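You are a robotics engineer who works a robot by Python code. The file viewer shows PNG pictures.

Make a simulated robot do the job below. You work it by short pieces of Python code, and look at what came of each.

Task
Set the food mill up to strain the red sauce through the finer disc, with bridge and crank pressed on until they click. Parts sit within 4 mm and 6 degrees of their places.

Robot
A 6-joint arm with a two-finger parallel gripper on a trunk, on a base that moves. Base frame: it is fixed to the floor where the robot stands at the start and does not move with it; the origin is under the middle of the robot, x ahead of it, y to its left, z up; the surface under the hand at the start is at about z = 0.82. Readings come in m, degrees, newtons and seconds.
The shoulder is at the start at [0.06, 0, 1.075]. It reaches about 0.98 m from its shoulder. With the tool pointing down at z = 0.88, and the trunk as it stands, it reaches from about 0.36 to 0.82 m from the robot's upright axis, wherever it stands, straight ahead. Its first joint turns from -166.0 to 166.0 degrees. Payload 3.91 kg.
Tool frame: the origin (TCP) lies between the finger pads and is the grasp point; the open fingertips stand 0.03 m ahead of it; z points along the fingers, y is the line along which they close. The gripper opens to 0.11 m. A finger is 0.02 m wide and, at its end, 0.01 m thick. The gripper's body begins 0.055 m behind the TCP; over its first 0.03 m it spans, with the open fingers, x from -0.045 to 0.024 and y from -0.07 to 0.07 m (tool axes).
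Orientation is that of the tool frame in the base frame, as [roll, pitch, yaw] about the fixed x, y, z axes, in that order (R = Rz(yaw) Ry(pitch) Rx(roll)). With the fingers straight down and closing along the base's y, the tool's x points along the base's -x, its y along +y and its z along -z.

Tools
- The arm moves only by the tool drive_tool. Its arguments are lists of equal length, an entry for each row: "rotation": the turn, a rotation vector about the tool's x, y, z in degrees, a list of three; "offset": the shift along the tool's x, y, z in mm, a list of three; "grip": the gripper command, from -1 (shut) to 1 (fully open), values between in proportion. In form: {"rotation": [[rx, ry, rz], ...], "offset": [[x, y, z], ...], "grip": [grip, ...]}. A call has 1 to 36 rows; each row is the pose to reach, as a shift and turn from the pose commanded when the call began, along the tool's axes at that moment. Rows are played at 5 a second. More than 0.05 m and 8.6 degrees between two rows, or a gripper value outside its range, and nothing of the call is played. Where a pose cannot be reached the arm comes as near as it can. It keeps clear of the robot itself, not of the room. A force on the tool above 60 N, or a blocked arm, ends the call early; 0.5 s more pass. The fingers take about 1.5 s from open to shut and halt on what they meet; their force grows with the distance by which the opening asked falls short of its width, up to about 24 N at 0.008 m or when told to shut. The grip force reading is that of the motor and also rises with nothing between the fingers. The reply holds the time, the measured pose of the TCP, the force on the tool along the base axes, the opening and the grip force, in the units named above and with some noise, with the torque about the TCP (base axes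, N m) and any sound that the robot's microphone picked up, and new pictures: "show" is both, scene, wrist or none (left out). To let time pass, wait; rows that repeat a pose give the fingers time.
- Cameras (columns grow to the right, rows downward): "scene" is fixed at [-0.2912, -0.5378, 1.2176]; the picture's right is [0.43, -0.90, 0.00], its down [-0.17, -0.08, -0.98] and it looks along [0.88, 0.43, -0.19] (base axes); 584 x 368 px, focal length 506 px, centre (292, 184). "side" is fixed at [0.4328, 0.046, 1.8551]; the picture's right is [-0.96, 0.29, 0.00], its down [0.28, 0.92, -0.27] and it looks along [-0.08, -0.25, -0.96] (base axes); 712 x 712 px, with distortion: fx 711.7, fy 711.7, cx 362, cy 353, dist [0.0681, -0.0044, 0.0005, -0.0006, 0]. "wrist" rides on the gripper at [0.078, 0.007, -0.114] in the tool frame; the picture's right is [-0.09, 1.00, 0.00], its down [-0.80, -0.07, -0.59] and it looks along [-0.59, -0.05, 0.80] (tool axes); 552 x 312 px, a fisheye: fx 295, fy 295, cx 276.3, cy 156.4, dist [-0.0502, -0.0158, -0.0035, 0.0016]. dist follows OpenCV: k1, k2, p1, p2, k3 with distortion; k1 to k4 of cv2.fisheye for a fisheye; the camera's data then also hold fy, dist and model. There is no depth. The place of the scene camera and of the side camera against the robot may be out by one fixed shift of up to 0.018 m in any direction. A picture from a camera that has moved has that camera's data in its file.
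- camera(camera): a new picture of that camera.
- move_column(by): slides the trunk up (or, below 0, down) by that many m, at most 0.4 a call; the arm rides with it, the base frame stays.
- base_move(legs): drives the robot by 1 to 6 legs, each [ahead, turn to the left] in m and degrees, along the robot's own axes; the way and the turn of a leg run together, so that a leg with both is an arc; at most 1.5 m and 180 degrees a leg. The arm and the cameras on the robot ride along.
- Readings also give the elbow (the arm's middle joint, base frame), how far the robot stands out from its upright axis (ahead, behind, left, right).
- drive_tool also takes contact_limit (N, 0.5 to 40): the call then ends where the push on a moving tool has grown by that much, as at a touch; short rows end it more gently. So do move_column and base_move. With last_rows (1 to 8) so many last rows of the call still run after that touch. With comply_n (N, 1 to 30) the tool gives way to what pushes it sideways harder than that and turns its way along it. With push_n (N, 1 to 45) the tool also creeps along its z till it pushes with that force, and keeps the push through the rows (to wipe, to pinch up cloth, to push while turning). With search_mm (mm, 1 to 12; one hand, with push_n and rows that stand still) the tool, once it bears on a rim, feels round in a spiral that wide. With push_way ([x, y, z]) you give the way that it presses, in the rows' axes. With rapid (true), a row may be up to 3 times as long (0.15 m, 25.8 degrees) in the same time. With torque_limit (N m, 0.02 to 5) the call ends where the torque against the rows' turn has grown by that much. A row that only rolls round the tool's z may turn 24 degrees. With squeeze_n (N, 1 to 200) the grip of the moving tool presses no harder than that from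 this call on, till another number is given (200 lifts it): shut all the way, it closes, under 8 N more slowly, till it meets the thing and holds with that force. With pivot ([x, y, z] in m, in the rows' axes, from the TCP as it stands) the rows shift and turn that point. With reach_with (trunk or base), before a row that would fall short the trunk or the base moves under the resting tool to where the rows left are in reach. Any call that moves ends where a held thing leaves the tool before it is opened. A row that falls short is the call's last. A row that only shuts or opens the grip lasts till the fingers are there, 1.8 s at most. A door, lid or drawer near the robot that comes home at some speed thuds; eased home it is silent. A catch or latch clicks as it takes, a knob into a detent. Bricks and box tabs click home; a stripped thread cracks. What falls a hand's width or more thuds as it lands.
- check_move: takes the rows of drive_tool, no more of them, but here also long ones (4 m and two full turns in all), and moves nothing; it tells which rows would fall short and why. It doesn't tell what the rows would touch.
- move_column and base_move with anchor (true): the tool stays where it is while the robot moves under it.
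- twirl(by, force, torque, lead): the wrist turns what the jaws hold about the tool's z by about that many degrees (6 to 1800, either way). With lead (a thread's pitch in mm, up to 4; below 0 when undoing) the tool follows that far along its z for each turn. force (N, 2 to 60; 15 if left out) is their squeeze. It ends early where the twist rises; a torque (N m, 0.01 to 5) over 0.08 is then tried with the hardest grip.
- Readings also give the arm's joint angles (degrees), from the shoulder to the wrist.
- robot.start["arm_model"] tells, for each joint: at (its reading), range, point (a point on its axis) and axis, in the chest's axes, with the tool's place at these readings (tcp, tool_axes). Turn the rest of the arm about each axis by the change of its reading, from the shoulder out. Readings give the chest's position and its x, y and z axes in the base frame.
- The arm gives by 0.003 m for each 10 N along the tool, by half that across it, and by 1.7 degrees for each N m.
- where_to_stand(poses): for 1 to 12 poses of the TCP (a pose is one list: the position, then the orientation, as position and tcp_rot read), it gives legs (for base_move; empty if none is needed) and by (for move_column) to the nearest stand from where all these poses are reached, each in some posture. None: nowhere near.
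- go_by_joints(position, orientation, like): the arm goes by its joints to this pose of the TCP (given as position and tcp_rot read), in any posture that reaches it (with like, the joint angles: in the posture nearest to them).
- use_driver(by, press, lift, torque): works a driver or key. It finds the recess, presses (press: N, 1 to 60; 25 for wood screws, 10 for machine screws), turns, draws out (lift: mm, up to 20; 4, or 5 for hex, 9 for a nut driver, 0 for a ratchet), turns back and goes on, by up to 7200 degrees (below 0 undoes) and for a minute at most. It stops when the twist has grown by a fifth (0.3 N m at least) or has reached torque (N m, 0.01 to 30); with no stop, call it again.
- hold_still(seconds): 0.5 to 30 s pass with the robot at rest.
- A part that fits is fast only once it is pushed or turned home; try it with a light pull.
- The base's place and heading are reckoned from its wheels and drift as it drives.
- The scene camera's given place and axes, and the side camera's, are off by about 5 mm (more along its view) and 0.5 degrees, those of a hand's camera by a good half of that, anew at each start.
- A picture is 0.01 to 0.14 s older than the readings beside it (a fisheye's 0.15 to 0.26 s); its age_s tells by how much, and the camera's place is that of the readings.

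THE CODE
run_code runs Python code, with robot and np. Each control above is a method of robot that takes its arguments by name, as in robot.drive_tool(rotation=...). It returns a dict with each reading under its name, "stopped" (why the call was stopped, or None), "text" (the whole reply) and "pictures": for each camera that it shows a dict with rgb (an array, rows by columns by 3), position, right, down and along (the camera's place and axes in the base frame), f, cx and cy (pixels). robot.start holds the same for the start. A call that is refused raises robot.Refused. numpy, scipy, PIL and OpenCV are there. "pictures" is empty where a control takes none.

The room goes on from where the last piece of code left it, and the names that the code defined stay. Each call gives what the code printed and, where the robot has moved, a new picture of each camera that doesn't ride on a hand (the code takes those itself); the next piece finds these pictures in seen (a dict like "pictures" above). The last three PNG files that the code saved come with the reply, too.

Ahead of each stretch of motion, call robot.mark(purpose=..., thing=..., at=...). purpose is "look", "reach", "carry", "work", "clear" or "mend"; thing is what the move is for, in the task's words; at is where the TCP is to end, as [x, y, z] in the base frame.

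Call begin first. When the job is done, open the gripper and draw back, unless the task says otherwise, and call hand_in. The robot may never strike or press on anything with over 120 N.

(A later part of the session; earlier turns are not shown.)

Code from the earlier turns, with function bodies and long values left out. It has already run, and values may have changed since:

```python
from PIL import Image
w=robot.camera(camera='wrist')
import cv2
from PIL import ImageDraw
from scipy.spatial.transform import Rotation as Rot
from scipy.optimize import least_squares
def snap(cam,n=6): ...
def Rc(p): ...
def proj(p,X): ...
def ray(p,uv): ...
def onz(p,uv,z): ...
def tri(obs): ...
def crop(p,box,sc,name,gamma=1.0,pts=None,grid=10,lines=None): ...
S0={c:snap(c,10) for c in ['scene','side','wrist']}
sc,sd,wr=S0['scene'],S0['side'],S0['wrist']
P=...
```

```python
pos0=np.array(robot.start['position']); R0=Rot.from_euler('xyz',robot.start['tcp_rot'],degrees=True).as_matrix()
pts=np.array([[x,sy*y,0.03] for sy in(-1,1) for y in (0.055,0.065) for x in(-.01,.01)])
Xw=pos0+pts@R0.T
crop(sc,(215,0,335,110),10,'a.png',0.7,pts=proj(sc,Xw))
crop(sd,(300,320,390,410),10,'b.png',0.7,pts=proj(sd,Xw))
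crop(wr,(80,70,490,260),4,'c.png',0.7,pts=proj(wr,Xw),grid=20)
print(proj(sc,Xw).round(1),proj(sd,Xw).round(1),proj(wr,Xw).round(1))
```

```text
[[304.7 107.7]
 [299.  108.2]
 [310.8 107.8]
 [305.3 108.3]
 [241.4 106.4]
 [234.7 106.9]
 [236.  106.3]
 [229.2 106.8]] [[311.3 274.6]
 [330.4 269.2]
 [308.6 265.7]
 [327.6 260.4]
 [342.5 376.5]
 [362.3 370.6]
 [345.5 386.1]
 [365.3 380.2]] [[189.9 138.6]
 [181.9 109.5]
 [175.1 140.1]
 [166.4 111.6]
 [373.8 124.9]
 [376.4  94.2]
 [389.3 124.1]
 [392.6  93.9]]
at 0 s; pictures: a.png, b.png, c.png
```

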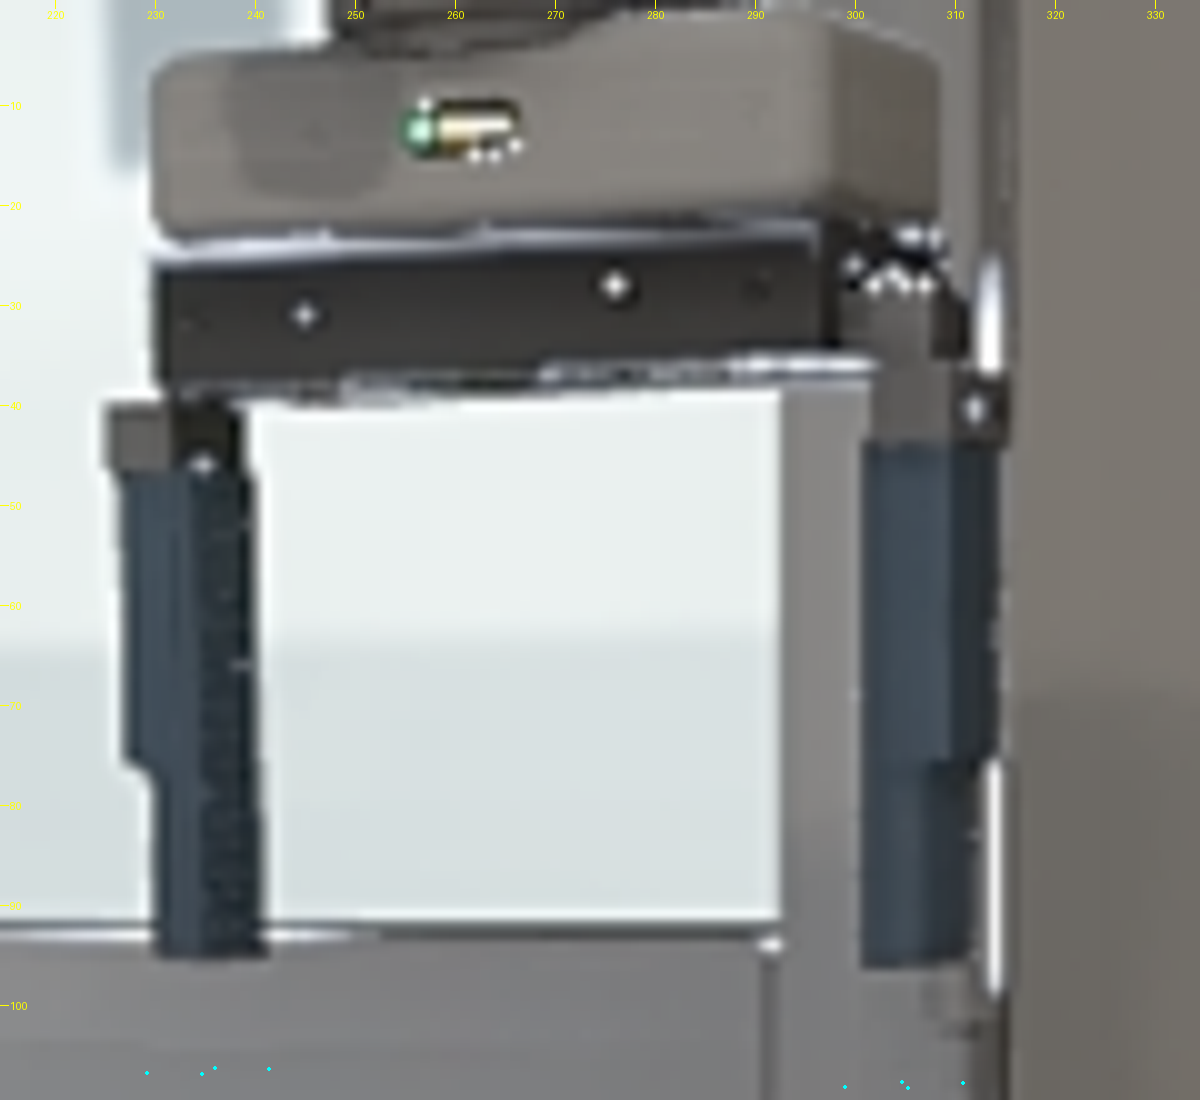

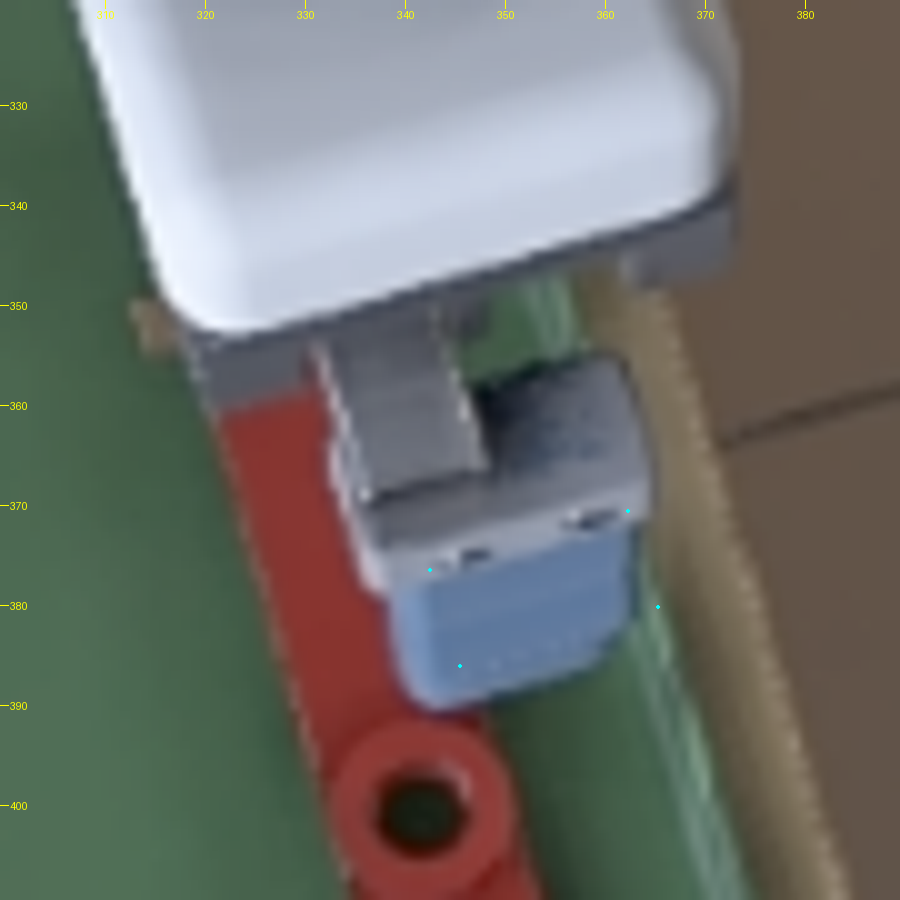

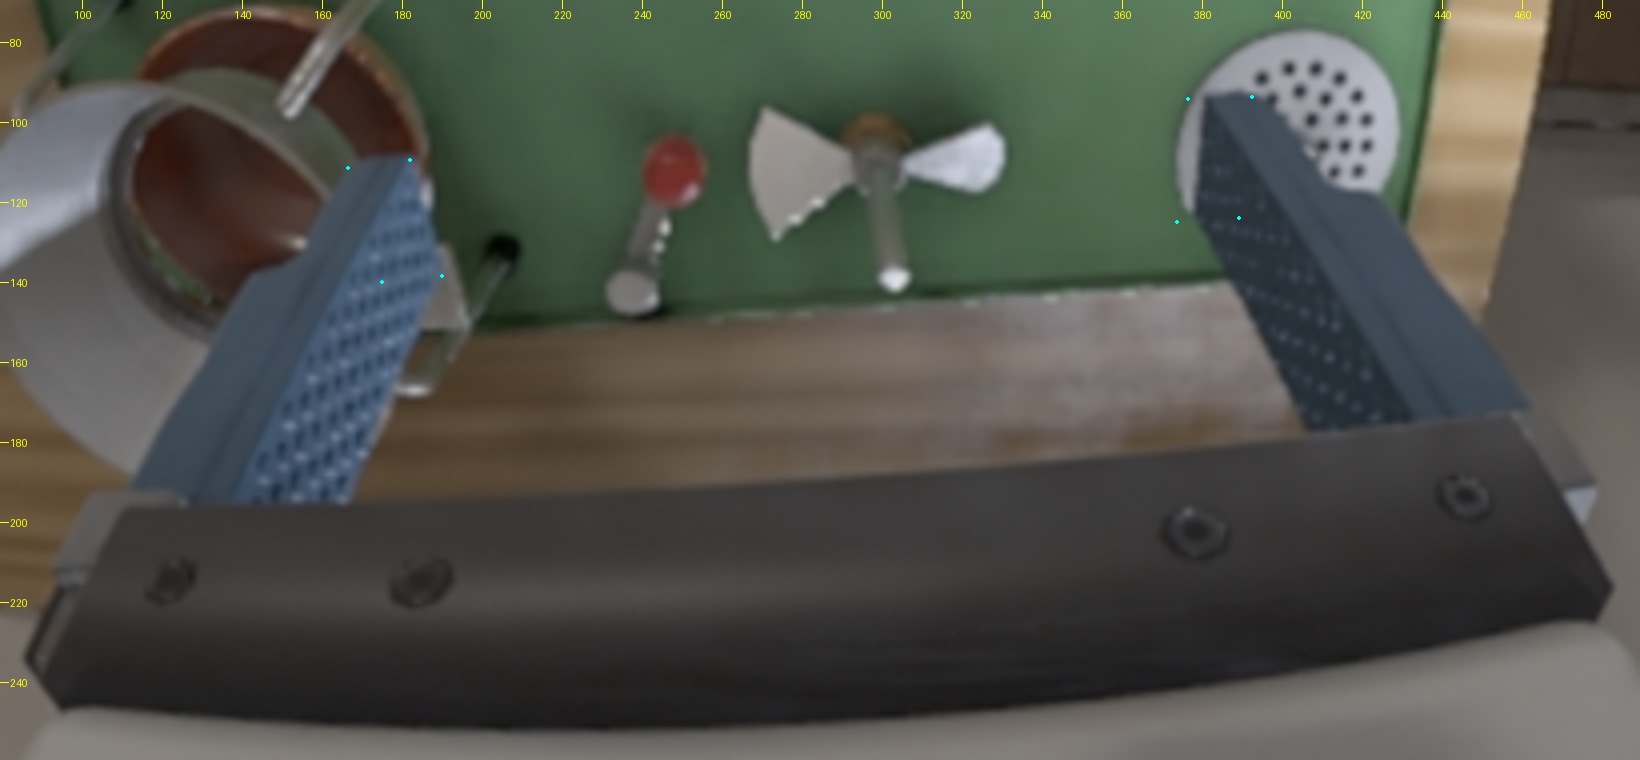

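```python
def toolpose(r): return np.array(r['position'],float), Rot.from_euler('xyz',r['tcp_rot'],degrees=True).as_matrix()
V={'sc':dict(p=sc,kind='scene'),'sd':dict(p=sd,kind='side'),'w0':dict(p=wr,kind='wrist',T=(pos0,R0))}
OBS=[]
for k,(a,b) in P.items(): OBS+= [(k,'sc',a,.5),(k,'sd',b,.5)]
OBS+=[('fine','w0',(411.5,37.6),.6),('shaft','w0',(303,139.5),.6),('knob','w0',(247.7,114),1.2),('chub','w0',(237,142.5),.7),
('bmid','w0',(280.8,17.2),.5),('bL','w0',(348,14.8),.5),('bR','w0',(213.8,24.3),.5),('bR','sc',(333.6,322.3),.5),('pegR','w0',(70,158.5),1.),
('f1','w0',(187.5,50.5),.8),('f1','sc',(378.4,324.5),.8),('f2','w0',(109.5,67.5),.8),('f2','sc',(498.5,350),.8),('f3','w0',(205,132),.8),('f3','sd',(167,335),.8)]
# known tool points: (view, tool xyz(with sign for gap), uv, sigma, T)
KN=[('w0',(.01,-.055,.03),(182.5,108.3),1.),('w0',(-.01,-.055,.03),(190,137),1.5),('w0',(.01,.055,.03),(380.5,93.3),1.),('w0',(-.01,.055,.03),(377.5,123),1.5),
('sc',(-.01,.055,.03),(241.2,95.0),.7),('sc',(.01,-.055,.03),(300.6,96.3),.7)]
KN=[(v,np.array(x),uv,s,(pos0,R0)) for v,x,uv,s in KN]
def corr(p,kind,c):
    q=dict(p); M=Rc(p)
    if kind=='wrist':
        d=c[15:21]; q['position']=p['position']+M.T@d[:3]
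    else:
        d=c[3:9] if kind=='scene' else c[9:15]; q['position']=p['position']+c[:3]+M.T@d[:3]
    M2=Rot.from_rotvec(d[3:]).as_matrix()@M
    q['right'],q['down'],q['along']=M2
    return q
d2r=np.pi/180
SIG=np.array([.010]*3+([.004,.004,.007]+[.4*d2r]*3)*2+[.002,.002,.003]+[.25*d2r]*3+[.001])
EXTRA=[]
def bundle(verbose=True):
    names=sorted({o[0] for o in OBS})
    X0=np.array([tri([(V[v]['p'],np.array(uv)) for n,v,uv,s in OBS if n==k])[0] for k in names])
    wv=[k for k in V if V[k]['kind']=='wrist']
    nc=22+6*len(wv)
    def cams(x):
        C={k:corr(v['p'],v['kind'],x) for k,v in V.items()}
        for i,k in enumerate(wv):
            d=x[22+6*i:28+6*i]; q=C[k]; q['position']=q['position']+d[:3]
            q['right'],q['down'],q['along']=Rot.from_rotvec(d[3:]).as_matrix()@Rc(q)
        return C
    def res(x,det=False):
        C=cams(x); X=dict(zip(names,x[nc:].reshape(-1,3))); r=[x[:22]/SIG, x[22:nc]/np.tile([.0003]*3+[.05*d2r]*3,len(wv))]
        for n,v,uv,s in OBS:
            e=proj(C[v],X[n])[0]-uv; r.append(e/s)
            if det and np.abs(e).max()>1.2*s: print(n,v,e.round(1))
        for v,xt,uv,s,T in KN:
            xt=xt+np.array([0,np.sign(xt[1])*x[21],0])
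            e=proj(C[v],T[0]+T[1]@xt)[0]-uv; r.append(e/s)
            if det: print('kn',v,e.round(1))
        for f in EXTRA: r.append(np.atleast_1d(f(X)))
        return np.concatenate(r)
    sol=least_squares(res,np.r_[np.zeros(nc),X0.ravel()],x_scale=1e-3,loss='soft_l1',f_scale=2)
    x=sol.x; cov=np.linalg.inv(sol.jac.T@sol.jac); sdv=np.sqrt(np.diag(cov))[nc:].reshape(-1,3)
    X=dict(zip(names,x[nc:].reshape(-1,3)))
    if verbose:
        res(x,True); print('cost',sol.cost,'c',(x[:22]/SIG).round(1), 'shift',x[:3].round(4))
        for n,s in zip(names,sdv): print(n,X[n].round(4),(s*1000).round(1))
    return x[:22],X,cams(x)
EXTRA=[lambda X:(X['bL'][2]-X['bR'][2])/.0005,lambda X:(X['pegL'][2]-X['pegR'][2])/.0005,lambda X:(X['fine'][2]-X['coarse'][2])/.0005,
 lambda X:(X['f1'][2]-X['f2'][2])/.001,lambda X:(X['f1'][2]-X['f3'][2])/.001,lambda X:((X['bL']+X['bR'])/2-X['bmid'])[:2]/.0005]
cal,X,C=bundle()
print(np.linalg.norm(X['bL']-X['bR']),np.linalg.norm(X['pegL']-X['pegR']))
```

```text
kn w0 [-0.1 -0. ]
kn w0 [0.4 0.4]
kn w0 [-0.3 -0.3]
kn w0 [-0.   0.6]
kn sc [0.1 0.2]
kn sc [-0.2 -0.2]
cost 5.837489806427264 c [-0.2 -0.1 -1.2 -0.2  0.4  0.4  0.6  0.1 -0.2  0.  -0.3  0.1 -0.7 -0.3
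  0.5 -0.5  0.3  0.   0.3  0.3  0.   1. ] shift [-0.0024 -0.0014 -0.0123]
bL [ 0.3954 -0.0518  0.8388] [1.6 1.6 3.1]
bR [ 0.3942 -0.2778  0.8389] [1.7 1.4 3.1]
bmid [ 0.3947 -0.1648  0.8469] [1.6 1.2 3. ]
chub [ 0.6316 -0.2711  0.8461] [2.9 1.6 3.6]
coarse [0.5821 0.0683 0.8397] [2.6 2.4 3.5]
f1 [ 0.4372 -0.3369  0.8281] [2.3 1.9 3.4]
f2 [ 0.436  -0.5144  0.828 ] [2.7 3.  3.4]
f3 [ 0.6133 -0.3383  0.828 ] [2.9 2.1 3.6]
fine [0.434  0.0693 0.8397] [1.9 2.4 3.4]
knob [ 0.5623 -0.2385  0.8648] [2.4 1.4 3.2]
pegL [ 0.5253 -0.3118  1.0137] [2.  1.6 1.9]
pegR [ 0.5235 -0.5372  1.0137] [2.3 3.  1.9]
shaft [ 0.5719 -0.1458  0.9432] [2.2 1.2 2.6]
0.22594278722882277 0.22535512766097707
at 0 s; pictures: none, as the robot has not moved
```

```python
def circ(c,r,n=72):
    t=np.linspace(0,2*np.pi,n+1); return np.array(c)+np.c_[r*np.cos(t),r*np.sin(t),0*t]
def fitcirc(obs,x0,fix={}):
    # obs: list of (cam, uv list); x0=(x,y,z,r)
    free=[i for i in range(4) if i not in fix]
    def full(y):
        x=np.array(x0,float); x[free]=y
        for i,v in fix.items(): x[i]=v
        return x
    def res(y):
        x=full(y); r=[]
        for p,uv in obs:
            L=proj(p,circ(x[:3],x[3],360)); A=L[:-1];B=L[1:]-A
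            for q in uv:
                t=np.clip(((q-A)*B).sum(1)/(B*B).sum(1),0,1); D=q-(A+t[:,None]*B); i=np.argmin((D*D).sum(1))
                r.append((B[i,0]*D[i,1]-B[i,1]*D[i,0])/np.linalg.norm(B[i]))
        return np.array(r)
    s=least_squares(res,np.array(x0,float)[free],x_scale=1e-3); return full(s.x).round(4),np.sqrt(np.mean(s.fun**2)).round(2)
def px(pts,box,s): return np.array(pts,float)/s+np.array(box[:2])-.5
Cs,Cd,Cw=C['sc'],C['sd'],C['w0']
bd=(100,120);bs=(360,185);bw=(55,35)
rim=[(Cd,px([(42,610),(105,415),(345,200),(540,158),(750,200),(900,320),(968,470),(500,1010),(320,975),(150,868),(70,740),(690,968),(850,860)],bd,6)),
(Cs,px([(194,188),(400,116),(560,113),(800,131),(1000,177),(1108,262),(1000,325),(800,336),(560,322),(350,285),(240,240)],bs,7)),
(Cw,px([(125,660),(170,510),(290,410),(400,388),(520,412),(680,510),(190,890),(300,1000),(400,1070)],bw,7))]
print('rim',fitcirc(rim,(.524,-.424,1.0,.1)))
op=[(Cd,px([(350,730),(385,620),(480,535),(610,502),(720,528),(800,595),(835,700),(800,830),(700,922),(580,946),(450,910),(380,835)],bd,6))]
opw=[(Cw,px([(406,560),(430,480),(490,432),(420,620),(480,715),(540,770)],bw,7))]
print('opening',fitcirc(op+opw,(.524,-.424,.93,.05)), fitcirc(op,(.524,-.424,.93,.05),{0:.5244,1:-.4245}))
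seat=[(Cd,px([(322,720),(360,605),(470,510),(610,472),(730,498),(815,570),(853,690),(345,820)],bd,6))]
print('seat',fitcirc(seat,(.524,-.424,.93,.05),{0:.5244,1:-.4245}))
top=[(Cd,px([(290,720),(335,580),(450,482),(590,440),(730,468),(825,550),(870,680),(315,830)],bd,6))]
print('throat',fitcirc(top,(.524,-.424,.93,.05),{0:.5244,1:-.4245}))
print('bottom',fitcirc([(Cs,px([(340,555),(400,595),(520,632),(690,652),(820,642),(880,630)],bs,7))],(.524,-.424,.93,.05),{0:.5244,1:-.4245}))
print('knee',fitcirc([(Cs,px([(350,505),(450,543),(560,565),(690,576),(820,567)],bs,7))],(.524,-.424,.93,.05),{0:.5244,1:-.4245}))
dsc=[(Cd,px([(724,370),(1005,67),(1289,365),(1005,670),(810,155),(1205,155),(1205,580),(805,580)],(195,515),6)),
(Cw,px([(1129,215),(1305,27),(1487,220),(1308,408),(1180,80),(1435,85),(1435,352),(1180,350)],(190,0),6)),
(Cs,px([(88,342),(300,229),(420,226),(574,298),(450,385),(280,413),(150,393)],(125,240),7))]
print('disc',fitcirc(dsc,(.434,.069,.825,.06)))
def wid(p,X,npx): return npx*((X-p['position'])@Rc(p)[2])/p['f']
print('hub d',wid(Cd,X['fine'],16),wid(Cs,X['fine'],11.3),'hole',wid(Cd,X['fine'],6.5),'h',wid(Cs,X['fine'],6))
print('shaft d',wid(Cs,X['shaft'],6.6),wid(Cd,X['shaft'],8.8),'blade hub',wid(Cs,X['shaft'],12))
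print('bridge w',wid(Cd,X['bL'],18.3),'boss',wid(Cd,X['bmid'],19),'hole',wid(Cd,X['bmid'],9.3),'end hole',wid(Cd,X['bL'],6.8))
print('crank hub',wid(Cd,X['chub'],17.5),'knob',wid(Cd,X['knob'],21), 'peg',wid(Cs,X['pegR'],4.2))
def zat(p,uv,xy):
    d=ray(p,uv)[0]; t=((np.array(xy[:2])-p['position'][:2])@d[:2])/(d[:2]@d[:2]); return (p['position']+t*d).round(4)
for n,uv in [('shaft top',(304,220.3)),('hubtop',(303.6,264.3)),('hub bottom/stand top',(303.5,272.3)),('stand bottom',(303.5,280))]: print(n,zat(Cs,uv,X['shaft']))
for n,uv in [('chub top',(374,268.2)),('chub bot',(374,280))]: print(n,zat(Cs,uv,X['chub']))
for n,uv in [('knob top',(347,267.8)),('knob bot',(347,286.5)),('arm bot',(347,289))]: print(n,zat(Cs,uv,X['knob']))
print('peg base',zat(Cs,(382,206.8),X['pegL']),zat(Cs,(528.6,222.6),X['pegR']))
```

```text
rim (array([ 0.5243, -0.4258,  0.9982,  0.0994]), np.float64(0.69))
opening (array([ 0.5253, -0.4299,  0.9144,  0.056 ]), np.float64(0.84)) (array([ 0.5244, -0.4245,  0.9261,  0.0558]), np.float64(0.43))
seat (array([ 0.5244, -0.4245,  0.9302,  0.0611]), np.float64(0.74))
throat (array([ 0.5244, -0.4245,  0.9362,  0.0662]), np.float64(0.42))
bottom (array([ 0.5244, -0.4245,  0.9175,  0.0667]), np.float64(0.29))
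knee (array([ 0.5244, -0.4245,  0.9375,  0.0744]), np.float64(0.32))
disc (array([0.4342, 0.0699, 0.8257, 0.0641]), np.float64(0.33))
hub d 0.021545469512327865 0.021696320168113858 hole 0.008752846989383195 h 0.01152017000076842
shaft d 0.012802932305806093 0.01116715153951513 blade hub 0.02327805873782926
bridge w 0.025547037597932302 boss 0.027097682043543955 hole 0.013263602263418883 end hole 0.009492888287756265
crank hub 0.02518210584223649 knob 0.02960485960435371 peg 0.006291548103834658
shaft top [ 0.572  -0.146   0.9439]
hubtop [ 0.5718 -0.1456  0.8541]
hub bottom/stand top [ 0.5717 -0.1454  0.8374]
stand bottom [ 0.5717 -0.1455  0.8213]
chub top [ 0.6316 -0.2711  0.846 ]
chub bot [ 0.6318 -0.2718  0.8214]
knob top [ 0.5625 -0.2391  0.8651]
knob bot [ 0.5627 -0.2398  0.8279]
arm bot [ 0.5628 -0.2399  0.8229]
peg base [ 0.5255 -0.3123  0.9986] [ 0.5235 -0.5385  0.9984]
at 0 s; pictures: none, as the robot has not moved
```

```python
from scipy.spatial.transform import Slerp
def Rdown(yaw): return Rot.from_euler('xyz',[180,0,180+yaw],degrees=True).as_matrix()
def gq(w): return float(np.clip(-1+2*w/0.11,-1,1))
ST=dict(p=pos0.copy(),R=Rdown(0.),g=1.0,last=robot.start)
def rows_from(poses):
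    p0,Rr=ST['p'],ST['R']
    off=[(Rr.T@(p-p0)*1000).tolist() for p,R in poses]
    rot=[np.degrees(Rot.from_matrix(Rr.T@R).as_rotvec()).tolist() for p,R in poses]
    return rot,off
def plan(wps,R1=None,vmax=0.04,wmax=7.0,blend=0.04,rot_span=(0,1),n=None,ramp=3):
    pts=[ST['p']]+[np.array(w,float) for w in wps]
    path=[pts[0]]
    for i in range(1,len(pts)-1):
        a,b,c=pts[i-1],pts[i],pts[i+1]; la,lc=np.linalg.norm(b-a),np.linalg.norm(c-b)
        bl=blend[i-1] if np.ndim(blend) else blend
        A=b+(a-b)/la*min(bl,la*(.5 if i>1 else 1)); Cc=b+(c-b)/lc*min(bl,lc*(.5 if i<len(pts)-2 else 1))
        for t in np.linspace(0,1,15): path.append((1-t)**2*A+2*t*(1-t)*b+t*t*Cc)
    path.append(pts[-1]); path=np.array(path)
    s=np.r_[0,np.cumsum(np.linalg.norm(np.diff(path,axis=0),axis=1)+1e-9)]
    Ra=ST['R']; R1=Ra if R1 is None else R1
    rv=Rot.from_matrix(Ra.T@R1).as_rotvec()
    for N in ([n] if n else range(1,80)):
        v=np.minimum(np.minimum(np.arange(N)+.7,N-np.arange(N)-.3),ramp); u=np.cumsum(v)/v.sum()
        w=np.clip((u-rot_span[0])/(rot_span[1]-rot_span[0]),0,1)
        if (np.diff(np.r_[0,u]).max()*s[-1]<=vmax and np.diff(np.r_[0,w]).max()*np.degrees(np.linalg.norm(rv))<=wmax and v.max()/ramp>=min(1,(s[-1]/(vmax*ramp))**.5)*.9): break
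    return [(np.array([np.interp(ui*s[-1],s,path[:,k]) for k in range(3)]),Ra@Rot.from_rotvec(rv*wi).as_matrix()) for ui,wi in zip(u,w)]
def brief(r):
    print('stop:',r['stopped'],'| t',r['clock'],'pos',r['position'],'rot',r['tcp_rot'],'F',r['force'],'T',r['wrist_torque'],'gap',r['finger_gap'],'gf',r['grasp_force'])
    for l in r['text'].split('\n'):
        if not l.startswith(('clock','position','tcp_rot','force:','wrist_torque','finger_gap','grasp_force','elbow','trunk travel','robot x','stands out','chest','joint')): print('  >',l)
def play(poses,g=None,gspan=(0,1),**kw):
    N=len(poses); g0=ST['g']
    if g is None: gs=[g0]*N
    elif np.ndim(g): gs=list(g)
    else: gs=[float(g0+(g-g0)*np.clip(((i+1)/N-gspan[0])/(gspan[1]-gspan[0]),0,1)) for i in range(N)]
    rot,off=rows_from(poses)
    r=robot.drive_tool(rotation=rot,offset=off,grip=gs,**kw)
    ST['g']=gs[-1]; ST['last']=r
    if r['stopped'] or any(k in kw for k in('push_n','comply_n')):
        ST['p']=np.array(r['position'],float); 
        ST['R']=poses[-1][1] if 'comply_n' not in kw else toolpose(r)[1]
    else: ST['p'],ST['R']=poses[-1][0].copy(),poses[-1][1].copy()
    brief(r); return r
def check(poses):
    rot,off=rows_from(poses); print(len(poses),robot.check_move(rotation=rot,offset=off,grip=[ST['g']]*len(poses))['text'])
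print(np.std([robot.camera(camera='wrist')['pictures']['wrist']['position'] for _ in range(6)],0), w['taken'])
tgt=[0.434,0.0697,0.925]
pl=plan([[0.434,0.0697,1.0],tgt],blend=0.07)
check(pl)
robot.mark(purpose='reach',thing='finer disc',at=[0.434,0.0697,0.858])
r=play(pl,g=gq(0.046))
W1=snap('wrist',6); T1=toolpose(r)
crop(W1,(0,0,552,312),3,'a.png',0.8,grid=20)
```

```text
[0. 0. 0.] 
13 every row is in reach
stop: None | t 3.0 pos [0.4361, 0.0709, 0.9258] rot [-179.9, 0.1, 180.0] F [-0.3, 0.1, 0.3] T [0.02, 0.02, -0.01] gap 0.046 gf 0.0
at 3 s; pictures: scene, side, a.png
```

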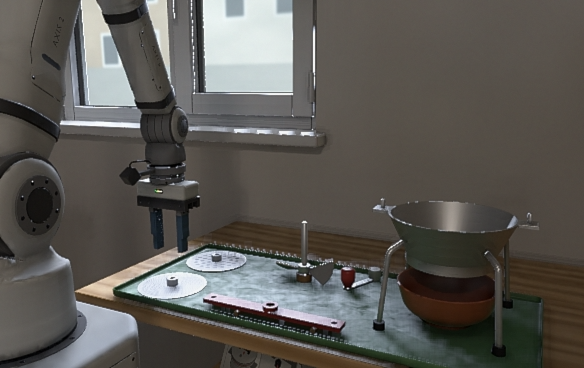

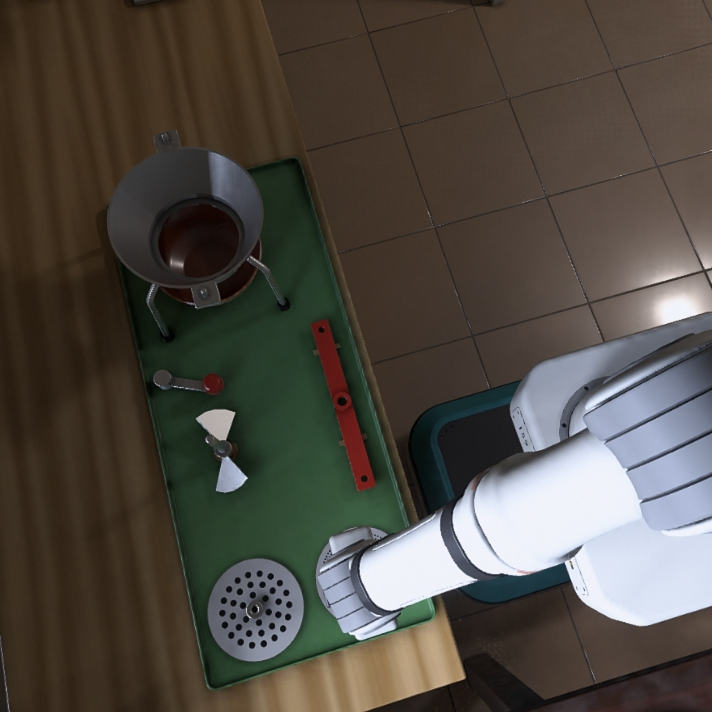

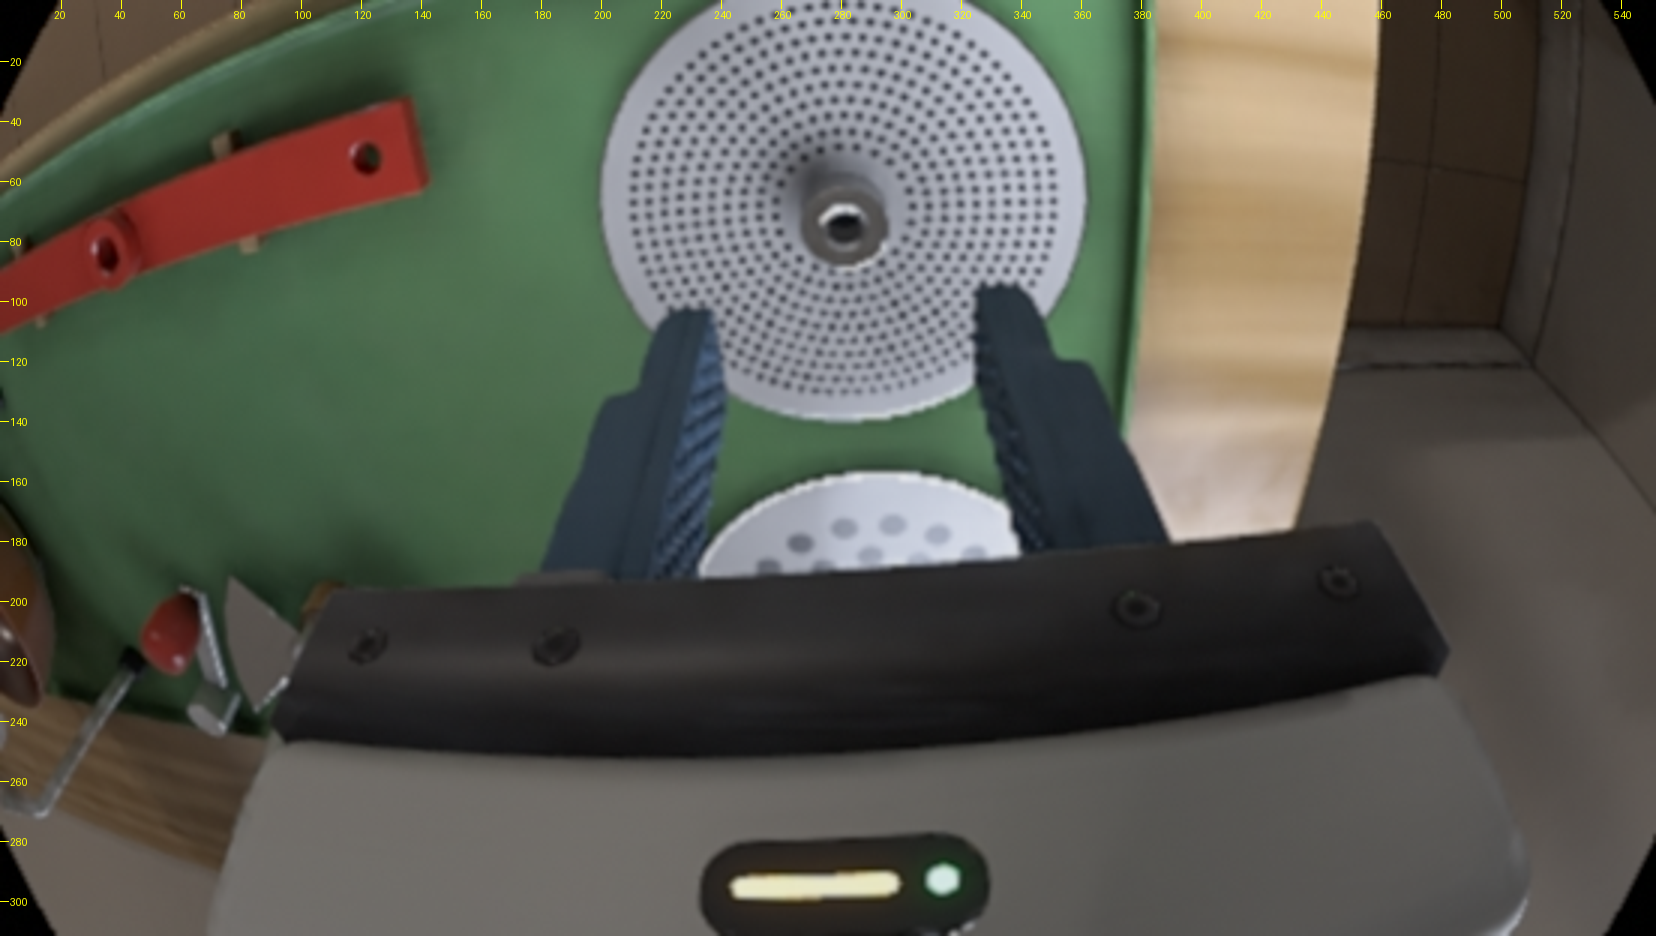

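```python
print(r['text']); print(W1['position'],Rc(W1))
print('cam in tool 0',R0.T@(wr['position']-pos0),'1',T1[1].T@(W1['position']-T1[0]))
print(Rc(wr)@Rdown(0), Rc(W1)@Rdown(0))
S1={c:snap(c,8) for c in ['scene','side']}
crop(W1,(220,40,345,135),10,'a.png',0.8,pts=proj(corr(W1,'wrist',cal),[X['fine']]))
crop(S1['side'],(240,245,360,375),9,'b.png',0.7)
crop(S1['scene'],(130,190,220,300),10,'c.png',0.7)
print(proj(corr(W1,'wrist',cal),[X[k] for k in ['fine','bL','bmid','chub','f3']]))
```

```text
clock: 3.0
position: [0.4361, 0.0709, 0.9258]
tcp_rot: [-179.9, 0.1, 180.0]
force: [-0.3, 0.1, 0.3]
wrist_torque: [0.02, 0.02, -0.01]
finger_gap: 0.046
grasp_force: 0.0
joint angles: [-10.6, 19.9, 0.0, 131.6, -0.2, 28.4, 10.9]
elbow: [0.2278, 0.0308, 1.4379]
joints allow a turn about the tool's z of: [160.0, -180.0]
trunk travel left (down, up): [-0.5, 0.11]
robot x, y, heading: [0.0014, -0.001, 0.3]
stands out: [0.488, 0.26, 0.263, 0.263]
chest position: [0.0004, -0.0002, 1.0744]
chest axes: [[1.0, 0.0, -0.0001], [0.0, 1.0, -0.0001], [0.0001, 0.0001, 1.0]]
[0.3558 0.0766 1.0398] [[ 0.09197561  0.99575962 -0.00180848]
 [ 0.80014125 -0.07282557  0.59537418]
 [ 0.59271786 -0.05620695 -0.80344652]]
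cam in tool 0 [ 0.07829098  0.00523665 -0.1144    ] 1 [ 0.08010091  0.00550078 -0.11414975]
[[-8.75118689e-02  9.96163348e-01  5.07602832e-04]
 [-8.01406633e-01 -7.01000266e-02 -5.93997807e-01]
 [-5.91683261e-01 -5.23886545e-02  8.04466499e-01]] [[-0.09197561  0.99575962  0.00180848]
 [-0.80014125 -0.07282557 -0.59537418]
 [-0.59271786 -0.05620695  0.80344652]]
[[278.47211919  77.77044335]
 [119.29897972  54.72150047]
 [ 33.01033499  87.1248387 ]
 [ 67.87252923 241.08848676]
 [ 43.51747136 221.93262748]]
at 3 s; pictures: a.png, b.png, c.png
```

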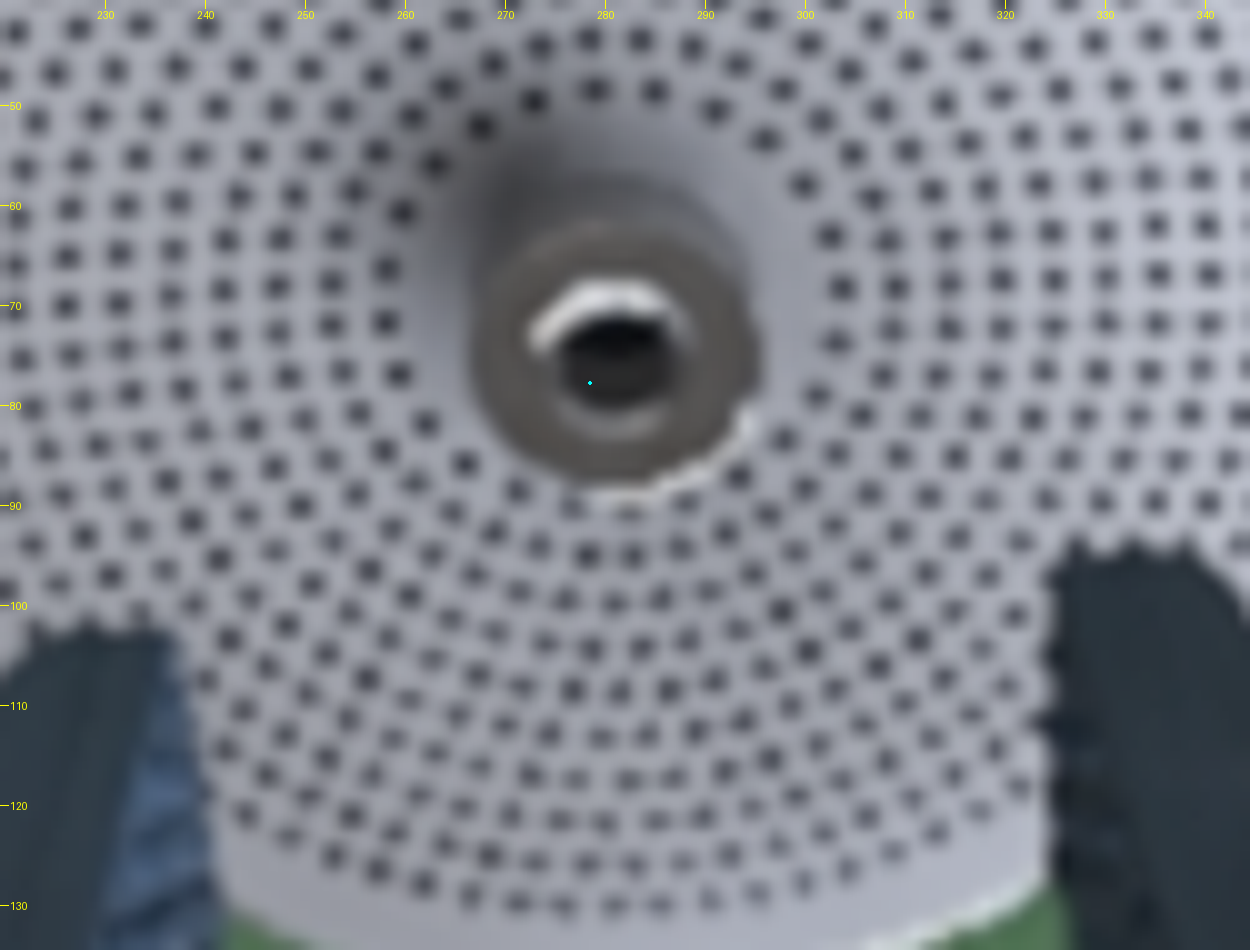

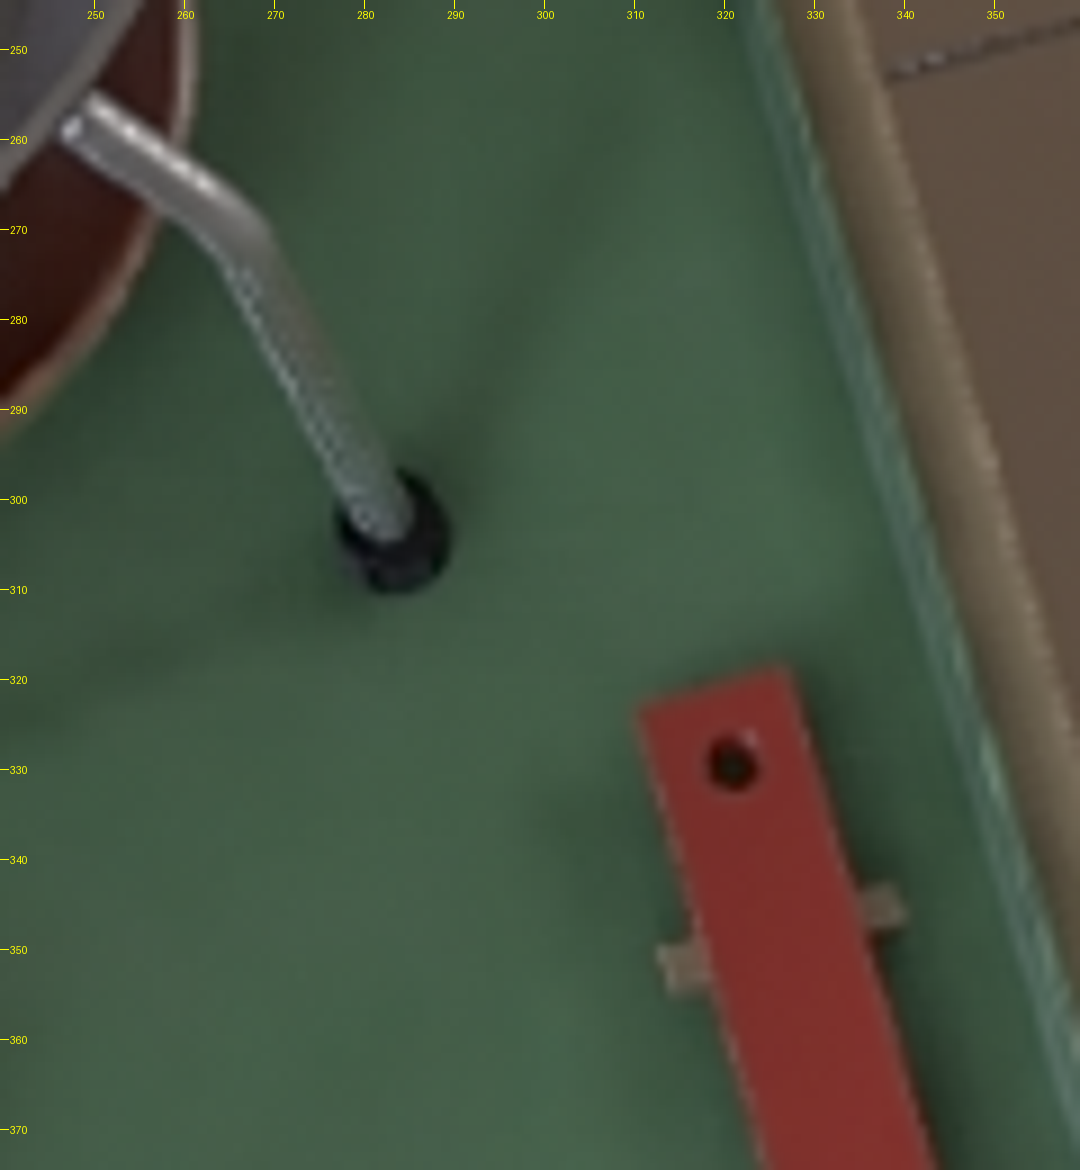

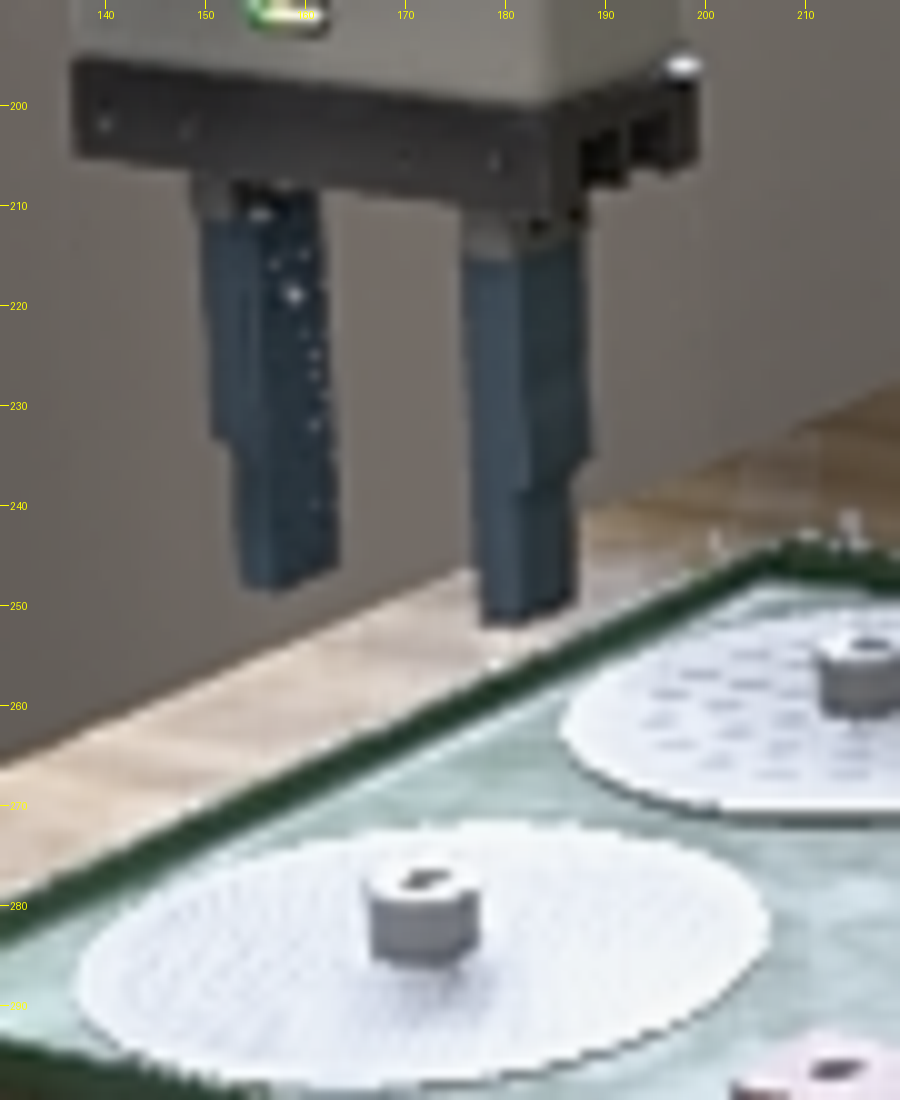

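```python
AM=robot.start['arm_model']
def fk(r):
    q=np.array(r['joint angles'])-np.array(AM['at']); p=np.array(AM['tcp'],float); R=np.array(AM['tool_axes'],float).T
    for i in range(6,-1,-1):
        a=np.array(AM['axis'][i],float)
        if np.linalg.norm(a)<.5: continue
        M=Rot.from_rotvec(a/np.linalg.norm(a)*np.radians(q[i])).as_matrix(); c=np.array(AM['point'][i])
        p=c+M@(p-c); R=M@R
    A=np.array(r['chest axes']).T
    return np.array(r['chest position'])+A@p, A@R
def eul(R): 
    e=Rot.from_matrix(R@Rdown(0).T).as_euler('xyz',degrees=True); return e.round(2)
pT0=np.array(AM['tcp'])+np.array(robot.start['chest position']); 
CT_R=Rc(wr)@Rdown(0); CT_p=Rdown(0).T@(wr['position']-pT0)
def tool_from_cam(p):
    R=Rc(p).T@CT_R; return p['position']-R@CT_p,R
print(pT0,CT_p); a=fk(r); print('fk',a[0].round(4),eul(a[1])); a=tool_from_cam(W1); print('cam',a[0].round(4),eul(a[1]))
print('cmd est',ST['p']+pT0-pos0)
print([robot.camera(camera='wrist')['pictures']['wrist']['position'] for _ in range(3)])
print(robot.camera(camera='wrist')['text'])
```

```text
[ 0.3948 -0.1697  1.2157] [ 0.0789  0.0062 -0.1147]
fk [0.4357 0.0696 0.9257] [-0.08 -0.11 -0.12]
cam [0.4349 0.0699 0.9252] [-0.08 -0.09 -0.26]
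cmd est [0.4346 0.0686 0.9247]
[array([0.3558, 0.0766, 1.0398]), array([0.3558, 0.0766, 1.0398]), array([0.3558, 0.0766, 1.0398])]
taken
at 3 s; pictures: none, as the robot has not moved
```

```python
import inspect
def bundle(verbose=True,vs=(.0005,.1)):
    names=sorted({o[0] for o in OBS})
    X0=np.array([tri([(V[v]['p'],np.array(uv)) for n,v,uv,s in OBS if n==k])[0] for k in names])
    wv=[k for k in V if V[k]['kind']=='wrist']
    nc=22+6*len(wv)
    def cams(x):
        C={k:corr(v['p'],v['kind'],x) for k,v in V.items()}
        for i,k in enumerate(wv):
            d=x[22+6*i:28+6*i]; q=C[k]; q['position']=q['position']+d[:3]
            q['right'],q['down'],q['along']=Rot.from_rotvec(d[3:]).as_matrix()@Rc(q)
        return C
    def res(x,det=False):
        C=cams(x); X=dict(zip(names,x[nc:].reshape(-1,3))); r=[x[:22]/SIG, x[22:nc]/np.tile([vs[0]]*3+[vs[1]*d2r]*3,len(wv))]
        for n,v,uv,s in OBS:
            e=proj(C[v],X[n])[0]-uv; r.append(e/s)
            if det and np.abs(e).max()>1.2*s: print(n,v,e.round(1))
        for v,xt,uv,s,T in KN:
            xt=xt+np.array([0,np.sign(xt[1])*x[21],0])
            cam=corr(V[v]['p'],'wrist',x) if V[v]['kind']=='wrist' else C[v]
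            e=proj(cam,T[0]+T[1]@xt)[0]-uv; r.append(e/s)
            if det and np.abs(e).max()>s: print('kn',v,e.round(1))
        for f in EXTRA: r.append(np.atleast_1d(f(X)))
        return np.concatenate(r)
    sol=least_squares(res,np.r_[np.zeros(nc),X0.ravel()],x_scale=1e-3,loss='soft_l1',f_scale=2)
    x=sol.x; cov=np.linalg.inv(sol.jac.T@sol.jac); sdv=np.sqrt(np.diag(cov))[nc:].reshape(-1,3)
    X=dict(zip(names,x[nc:].reshape(-1,3)))
    if verbose:
        res(x,True); print('cost',round(sol.cost,1),'c',(x[:22]/SIG).round(1))
        for n,s in zip(names,sdv): print(n,X[n].round(4),(s*1000).round(1))
    return x[:22],X,cams(x)
T0=tool_from_cam(wr); T1=tool_from_cam(W1)
KN=[(v,x,uv,s,T0) for v,x,uv,s,T in KN]
V['w1']=dict(p=W1,kind='wrist')
OBS+=[('fine','w1',(280.9,75.4),.4),('bL','w1',(121.5,51.8),.6),('bmid','w1',(34.6,84.3),1.0),('bR','sd',(320.9,329.3),.5),('f1','sd',(283.3,303.6),.8),('f3','w1',(43.3,219.5),1.),('chub','w1',(68.3,239),1.2)]
KN+=[('w1',np.array((.01,-.023,.03)),(236.8,102.3),1.,T1),('w1',np.array((.01,.023,.03)),(325,94.3),1.,T1),('w1',np.array((-.01,-.023,.03)),(242.3,131),1.5,T1),
('sc',np.array((-.01,.023,.03)),(163.4,246.2),.7,T1),('sc',np.array((.01,-.023,.03)),(177.5,251.9),.7,T1)]
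cal,X,C=bundle()
dsc2=[(C['sd'],dsc[0][1]),(C['w0'],dsc[1][1]),(C['sc'],dsc[2][1]),(C['w1'],px([(600,200),(625,90),(690,5),(1000,5),(1065,90),(1088,200),(1065,295),(845,421),(740,400),(950,402),(635,305)],(0,0),3))]
print(fitcirc(dsc2,(.434,.069,.825,.06)))
```

```text
cost 10.4 c [-0.3 -0.3 -1.1 -0.2  0.6  0.1  0.8  0.1 -0.5 -0.1 -0.3 -0.1 -0.5 -0.3
  0.5 -1.1  0.7 -0.1 -0.   0.2  0.2  1.3]
bL [ 0.3951 -0.0522  0.8373] [0.9 0.8 1.1]
bR [ 0.3936 -0.2792  0.8373] [1.3 1.  1.1]
bmid [ 0.3943 -0.1656  0.8452] [1.1 0.8 1.2]
chub [ 0.6324 -0.2725  0.8438] [1.6 1.3 1.6]
coarse [0.5827 0.0685 0.838 ] [1.4 1.1 1.4]
f1 [ 0.4366 -0.3385  0.8262] [1.7 1.3 1.6]
f2 [ 0.4357 -0.5166  0.8261] [2.5 1.7 1.7]
f3 [ 0.6136 -0.34    0.826 ] [1.9 1.7 1.8]
fine [0.434  0.0696 0.8379] [0.9 0.7 1.4]
knob [ 0.5628 -0.2397  0.8628] [1.5 1.1 1.5]
pegL [ 0.5256 -0.3135  1.0123] [1.6 1.2 1.2]
pegR [ 0.5238 -0.5396  1.0123] [2.  1.7 1.2]
shaft [ 0.5725 -0.1467  0.9416] [1.3 1.  1.4]
(array([0.4335, 0.0703, 0.8247, 0.065 ]), np.float64(0.86))
at 3 s; pictures: none, as the robot has not moved
```

```python
def sync(p=None):
    p=p or robot.camera(camera='wrist')['pictures']['wrist']
    T=tool_from_cam(p); ST['p']=T[0].copy(); return T
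sync(W1)
robot.mark(purpose='reach',thing='finer disc',at=[0.434,0.0698,0.857])
pl=plan([[0.434,0.0698,0.857]],vmax=0.022)
gs=list(np.linspace(ST['g'],gq(0.036),len(pl)))+[-1]
r=play(pl+[pl[-1]],g=gs)
W2=snap('wrist',4); T2=tool_from_cam(W2); print(T2[0],eul(T2[1]))
crop(W2,(150,0,420,200),5,'a.png',0.8,grid=20)
crop(snap('scene',4),(125,220,225,310),10,'b.png',0.7)
```

```text
stop: None | t 5.0 pos [0.4347, 0.0688, 0.8571] rot [-179.9, -0.1, -179.9] F [-0.1, 0.6, 1.1] T [-0.02, -0.01, 0.0] gap 0.0215 gf 23.8
[0.43328729 0.0683315  0.85644305] [-0.13  0.05 -0.09]
at 5 s; pictures: scene, side, a.png, b.png
```

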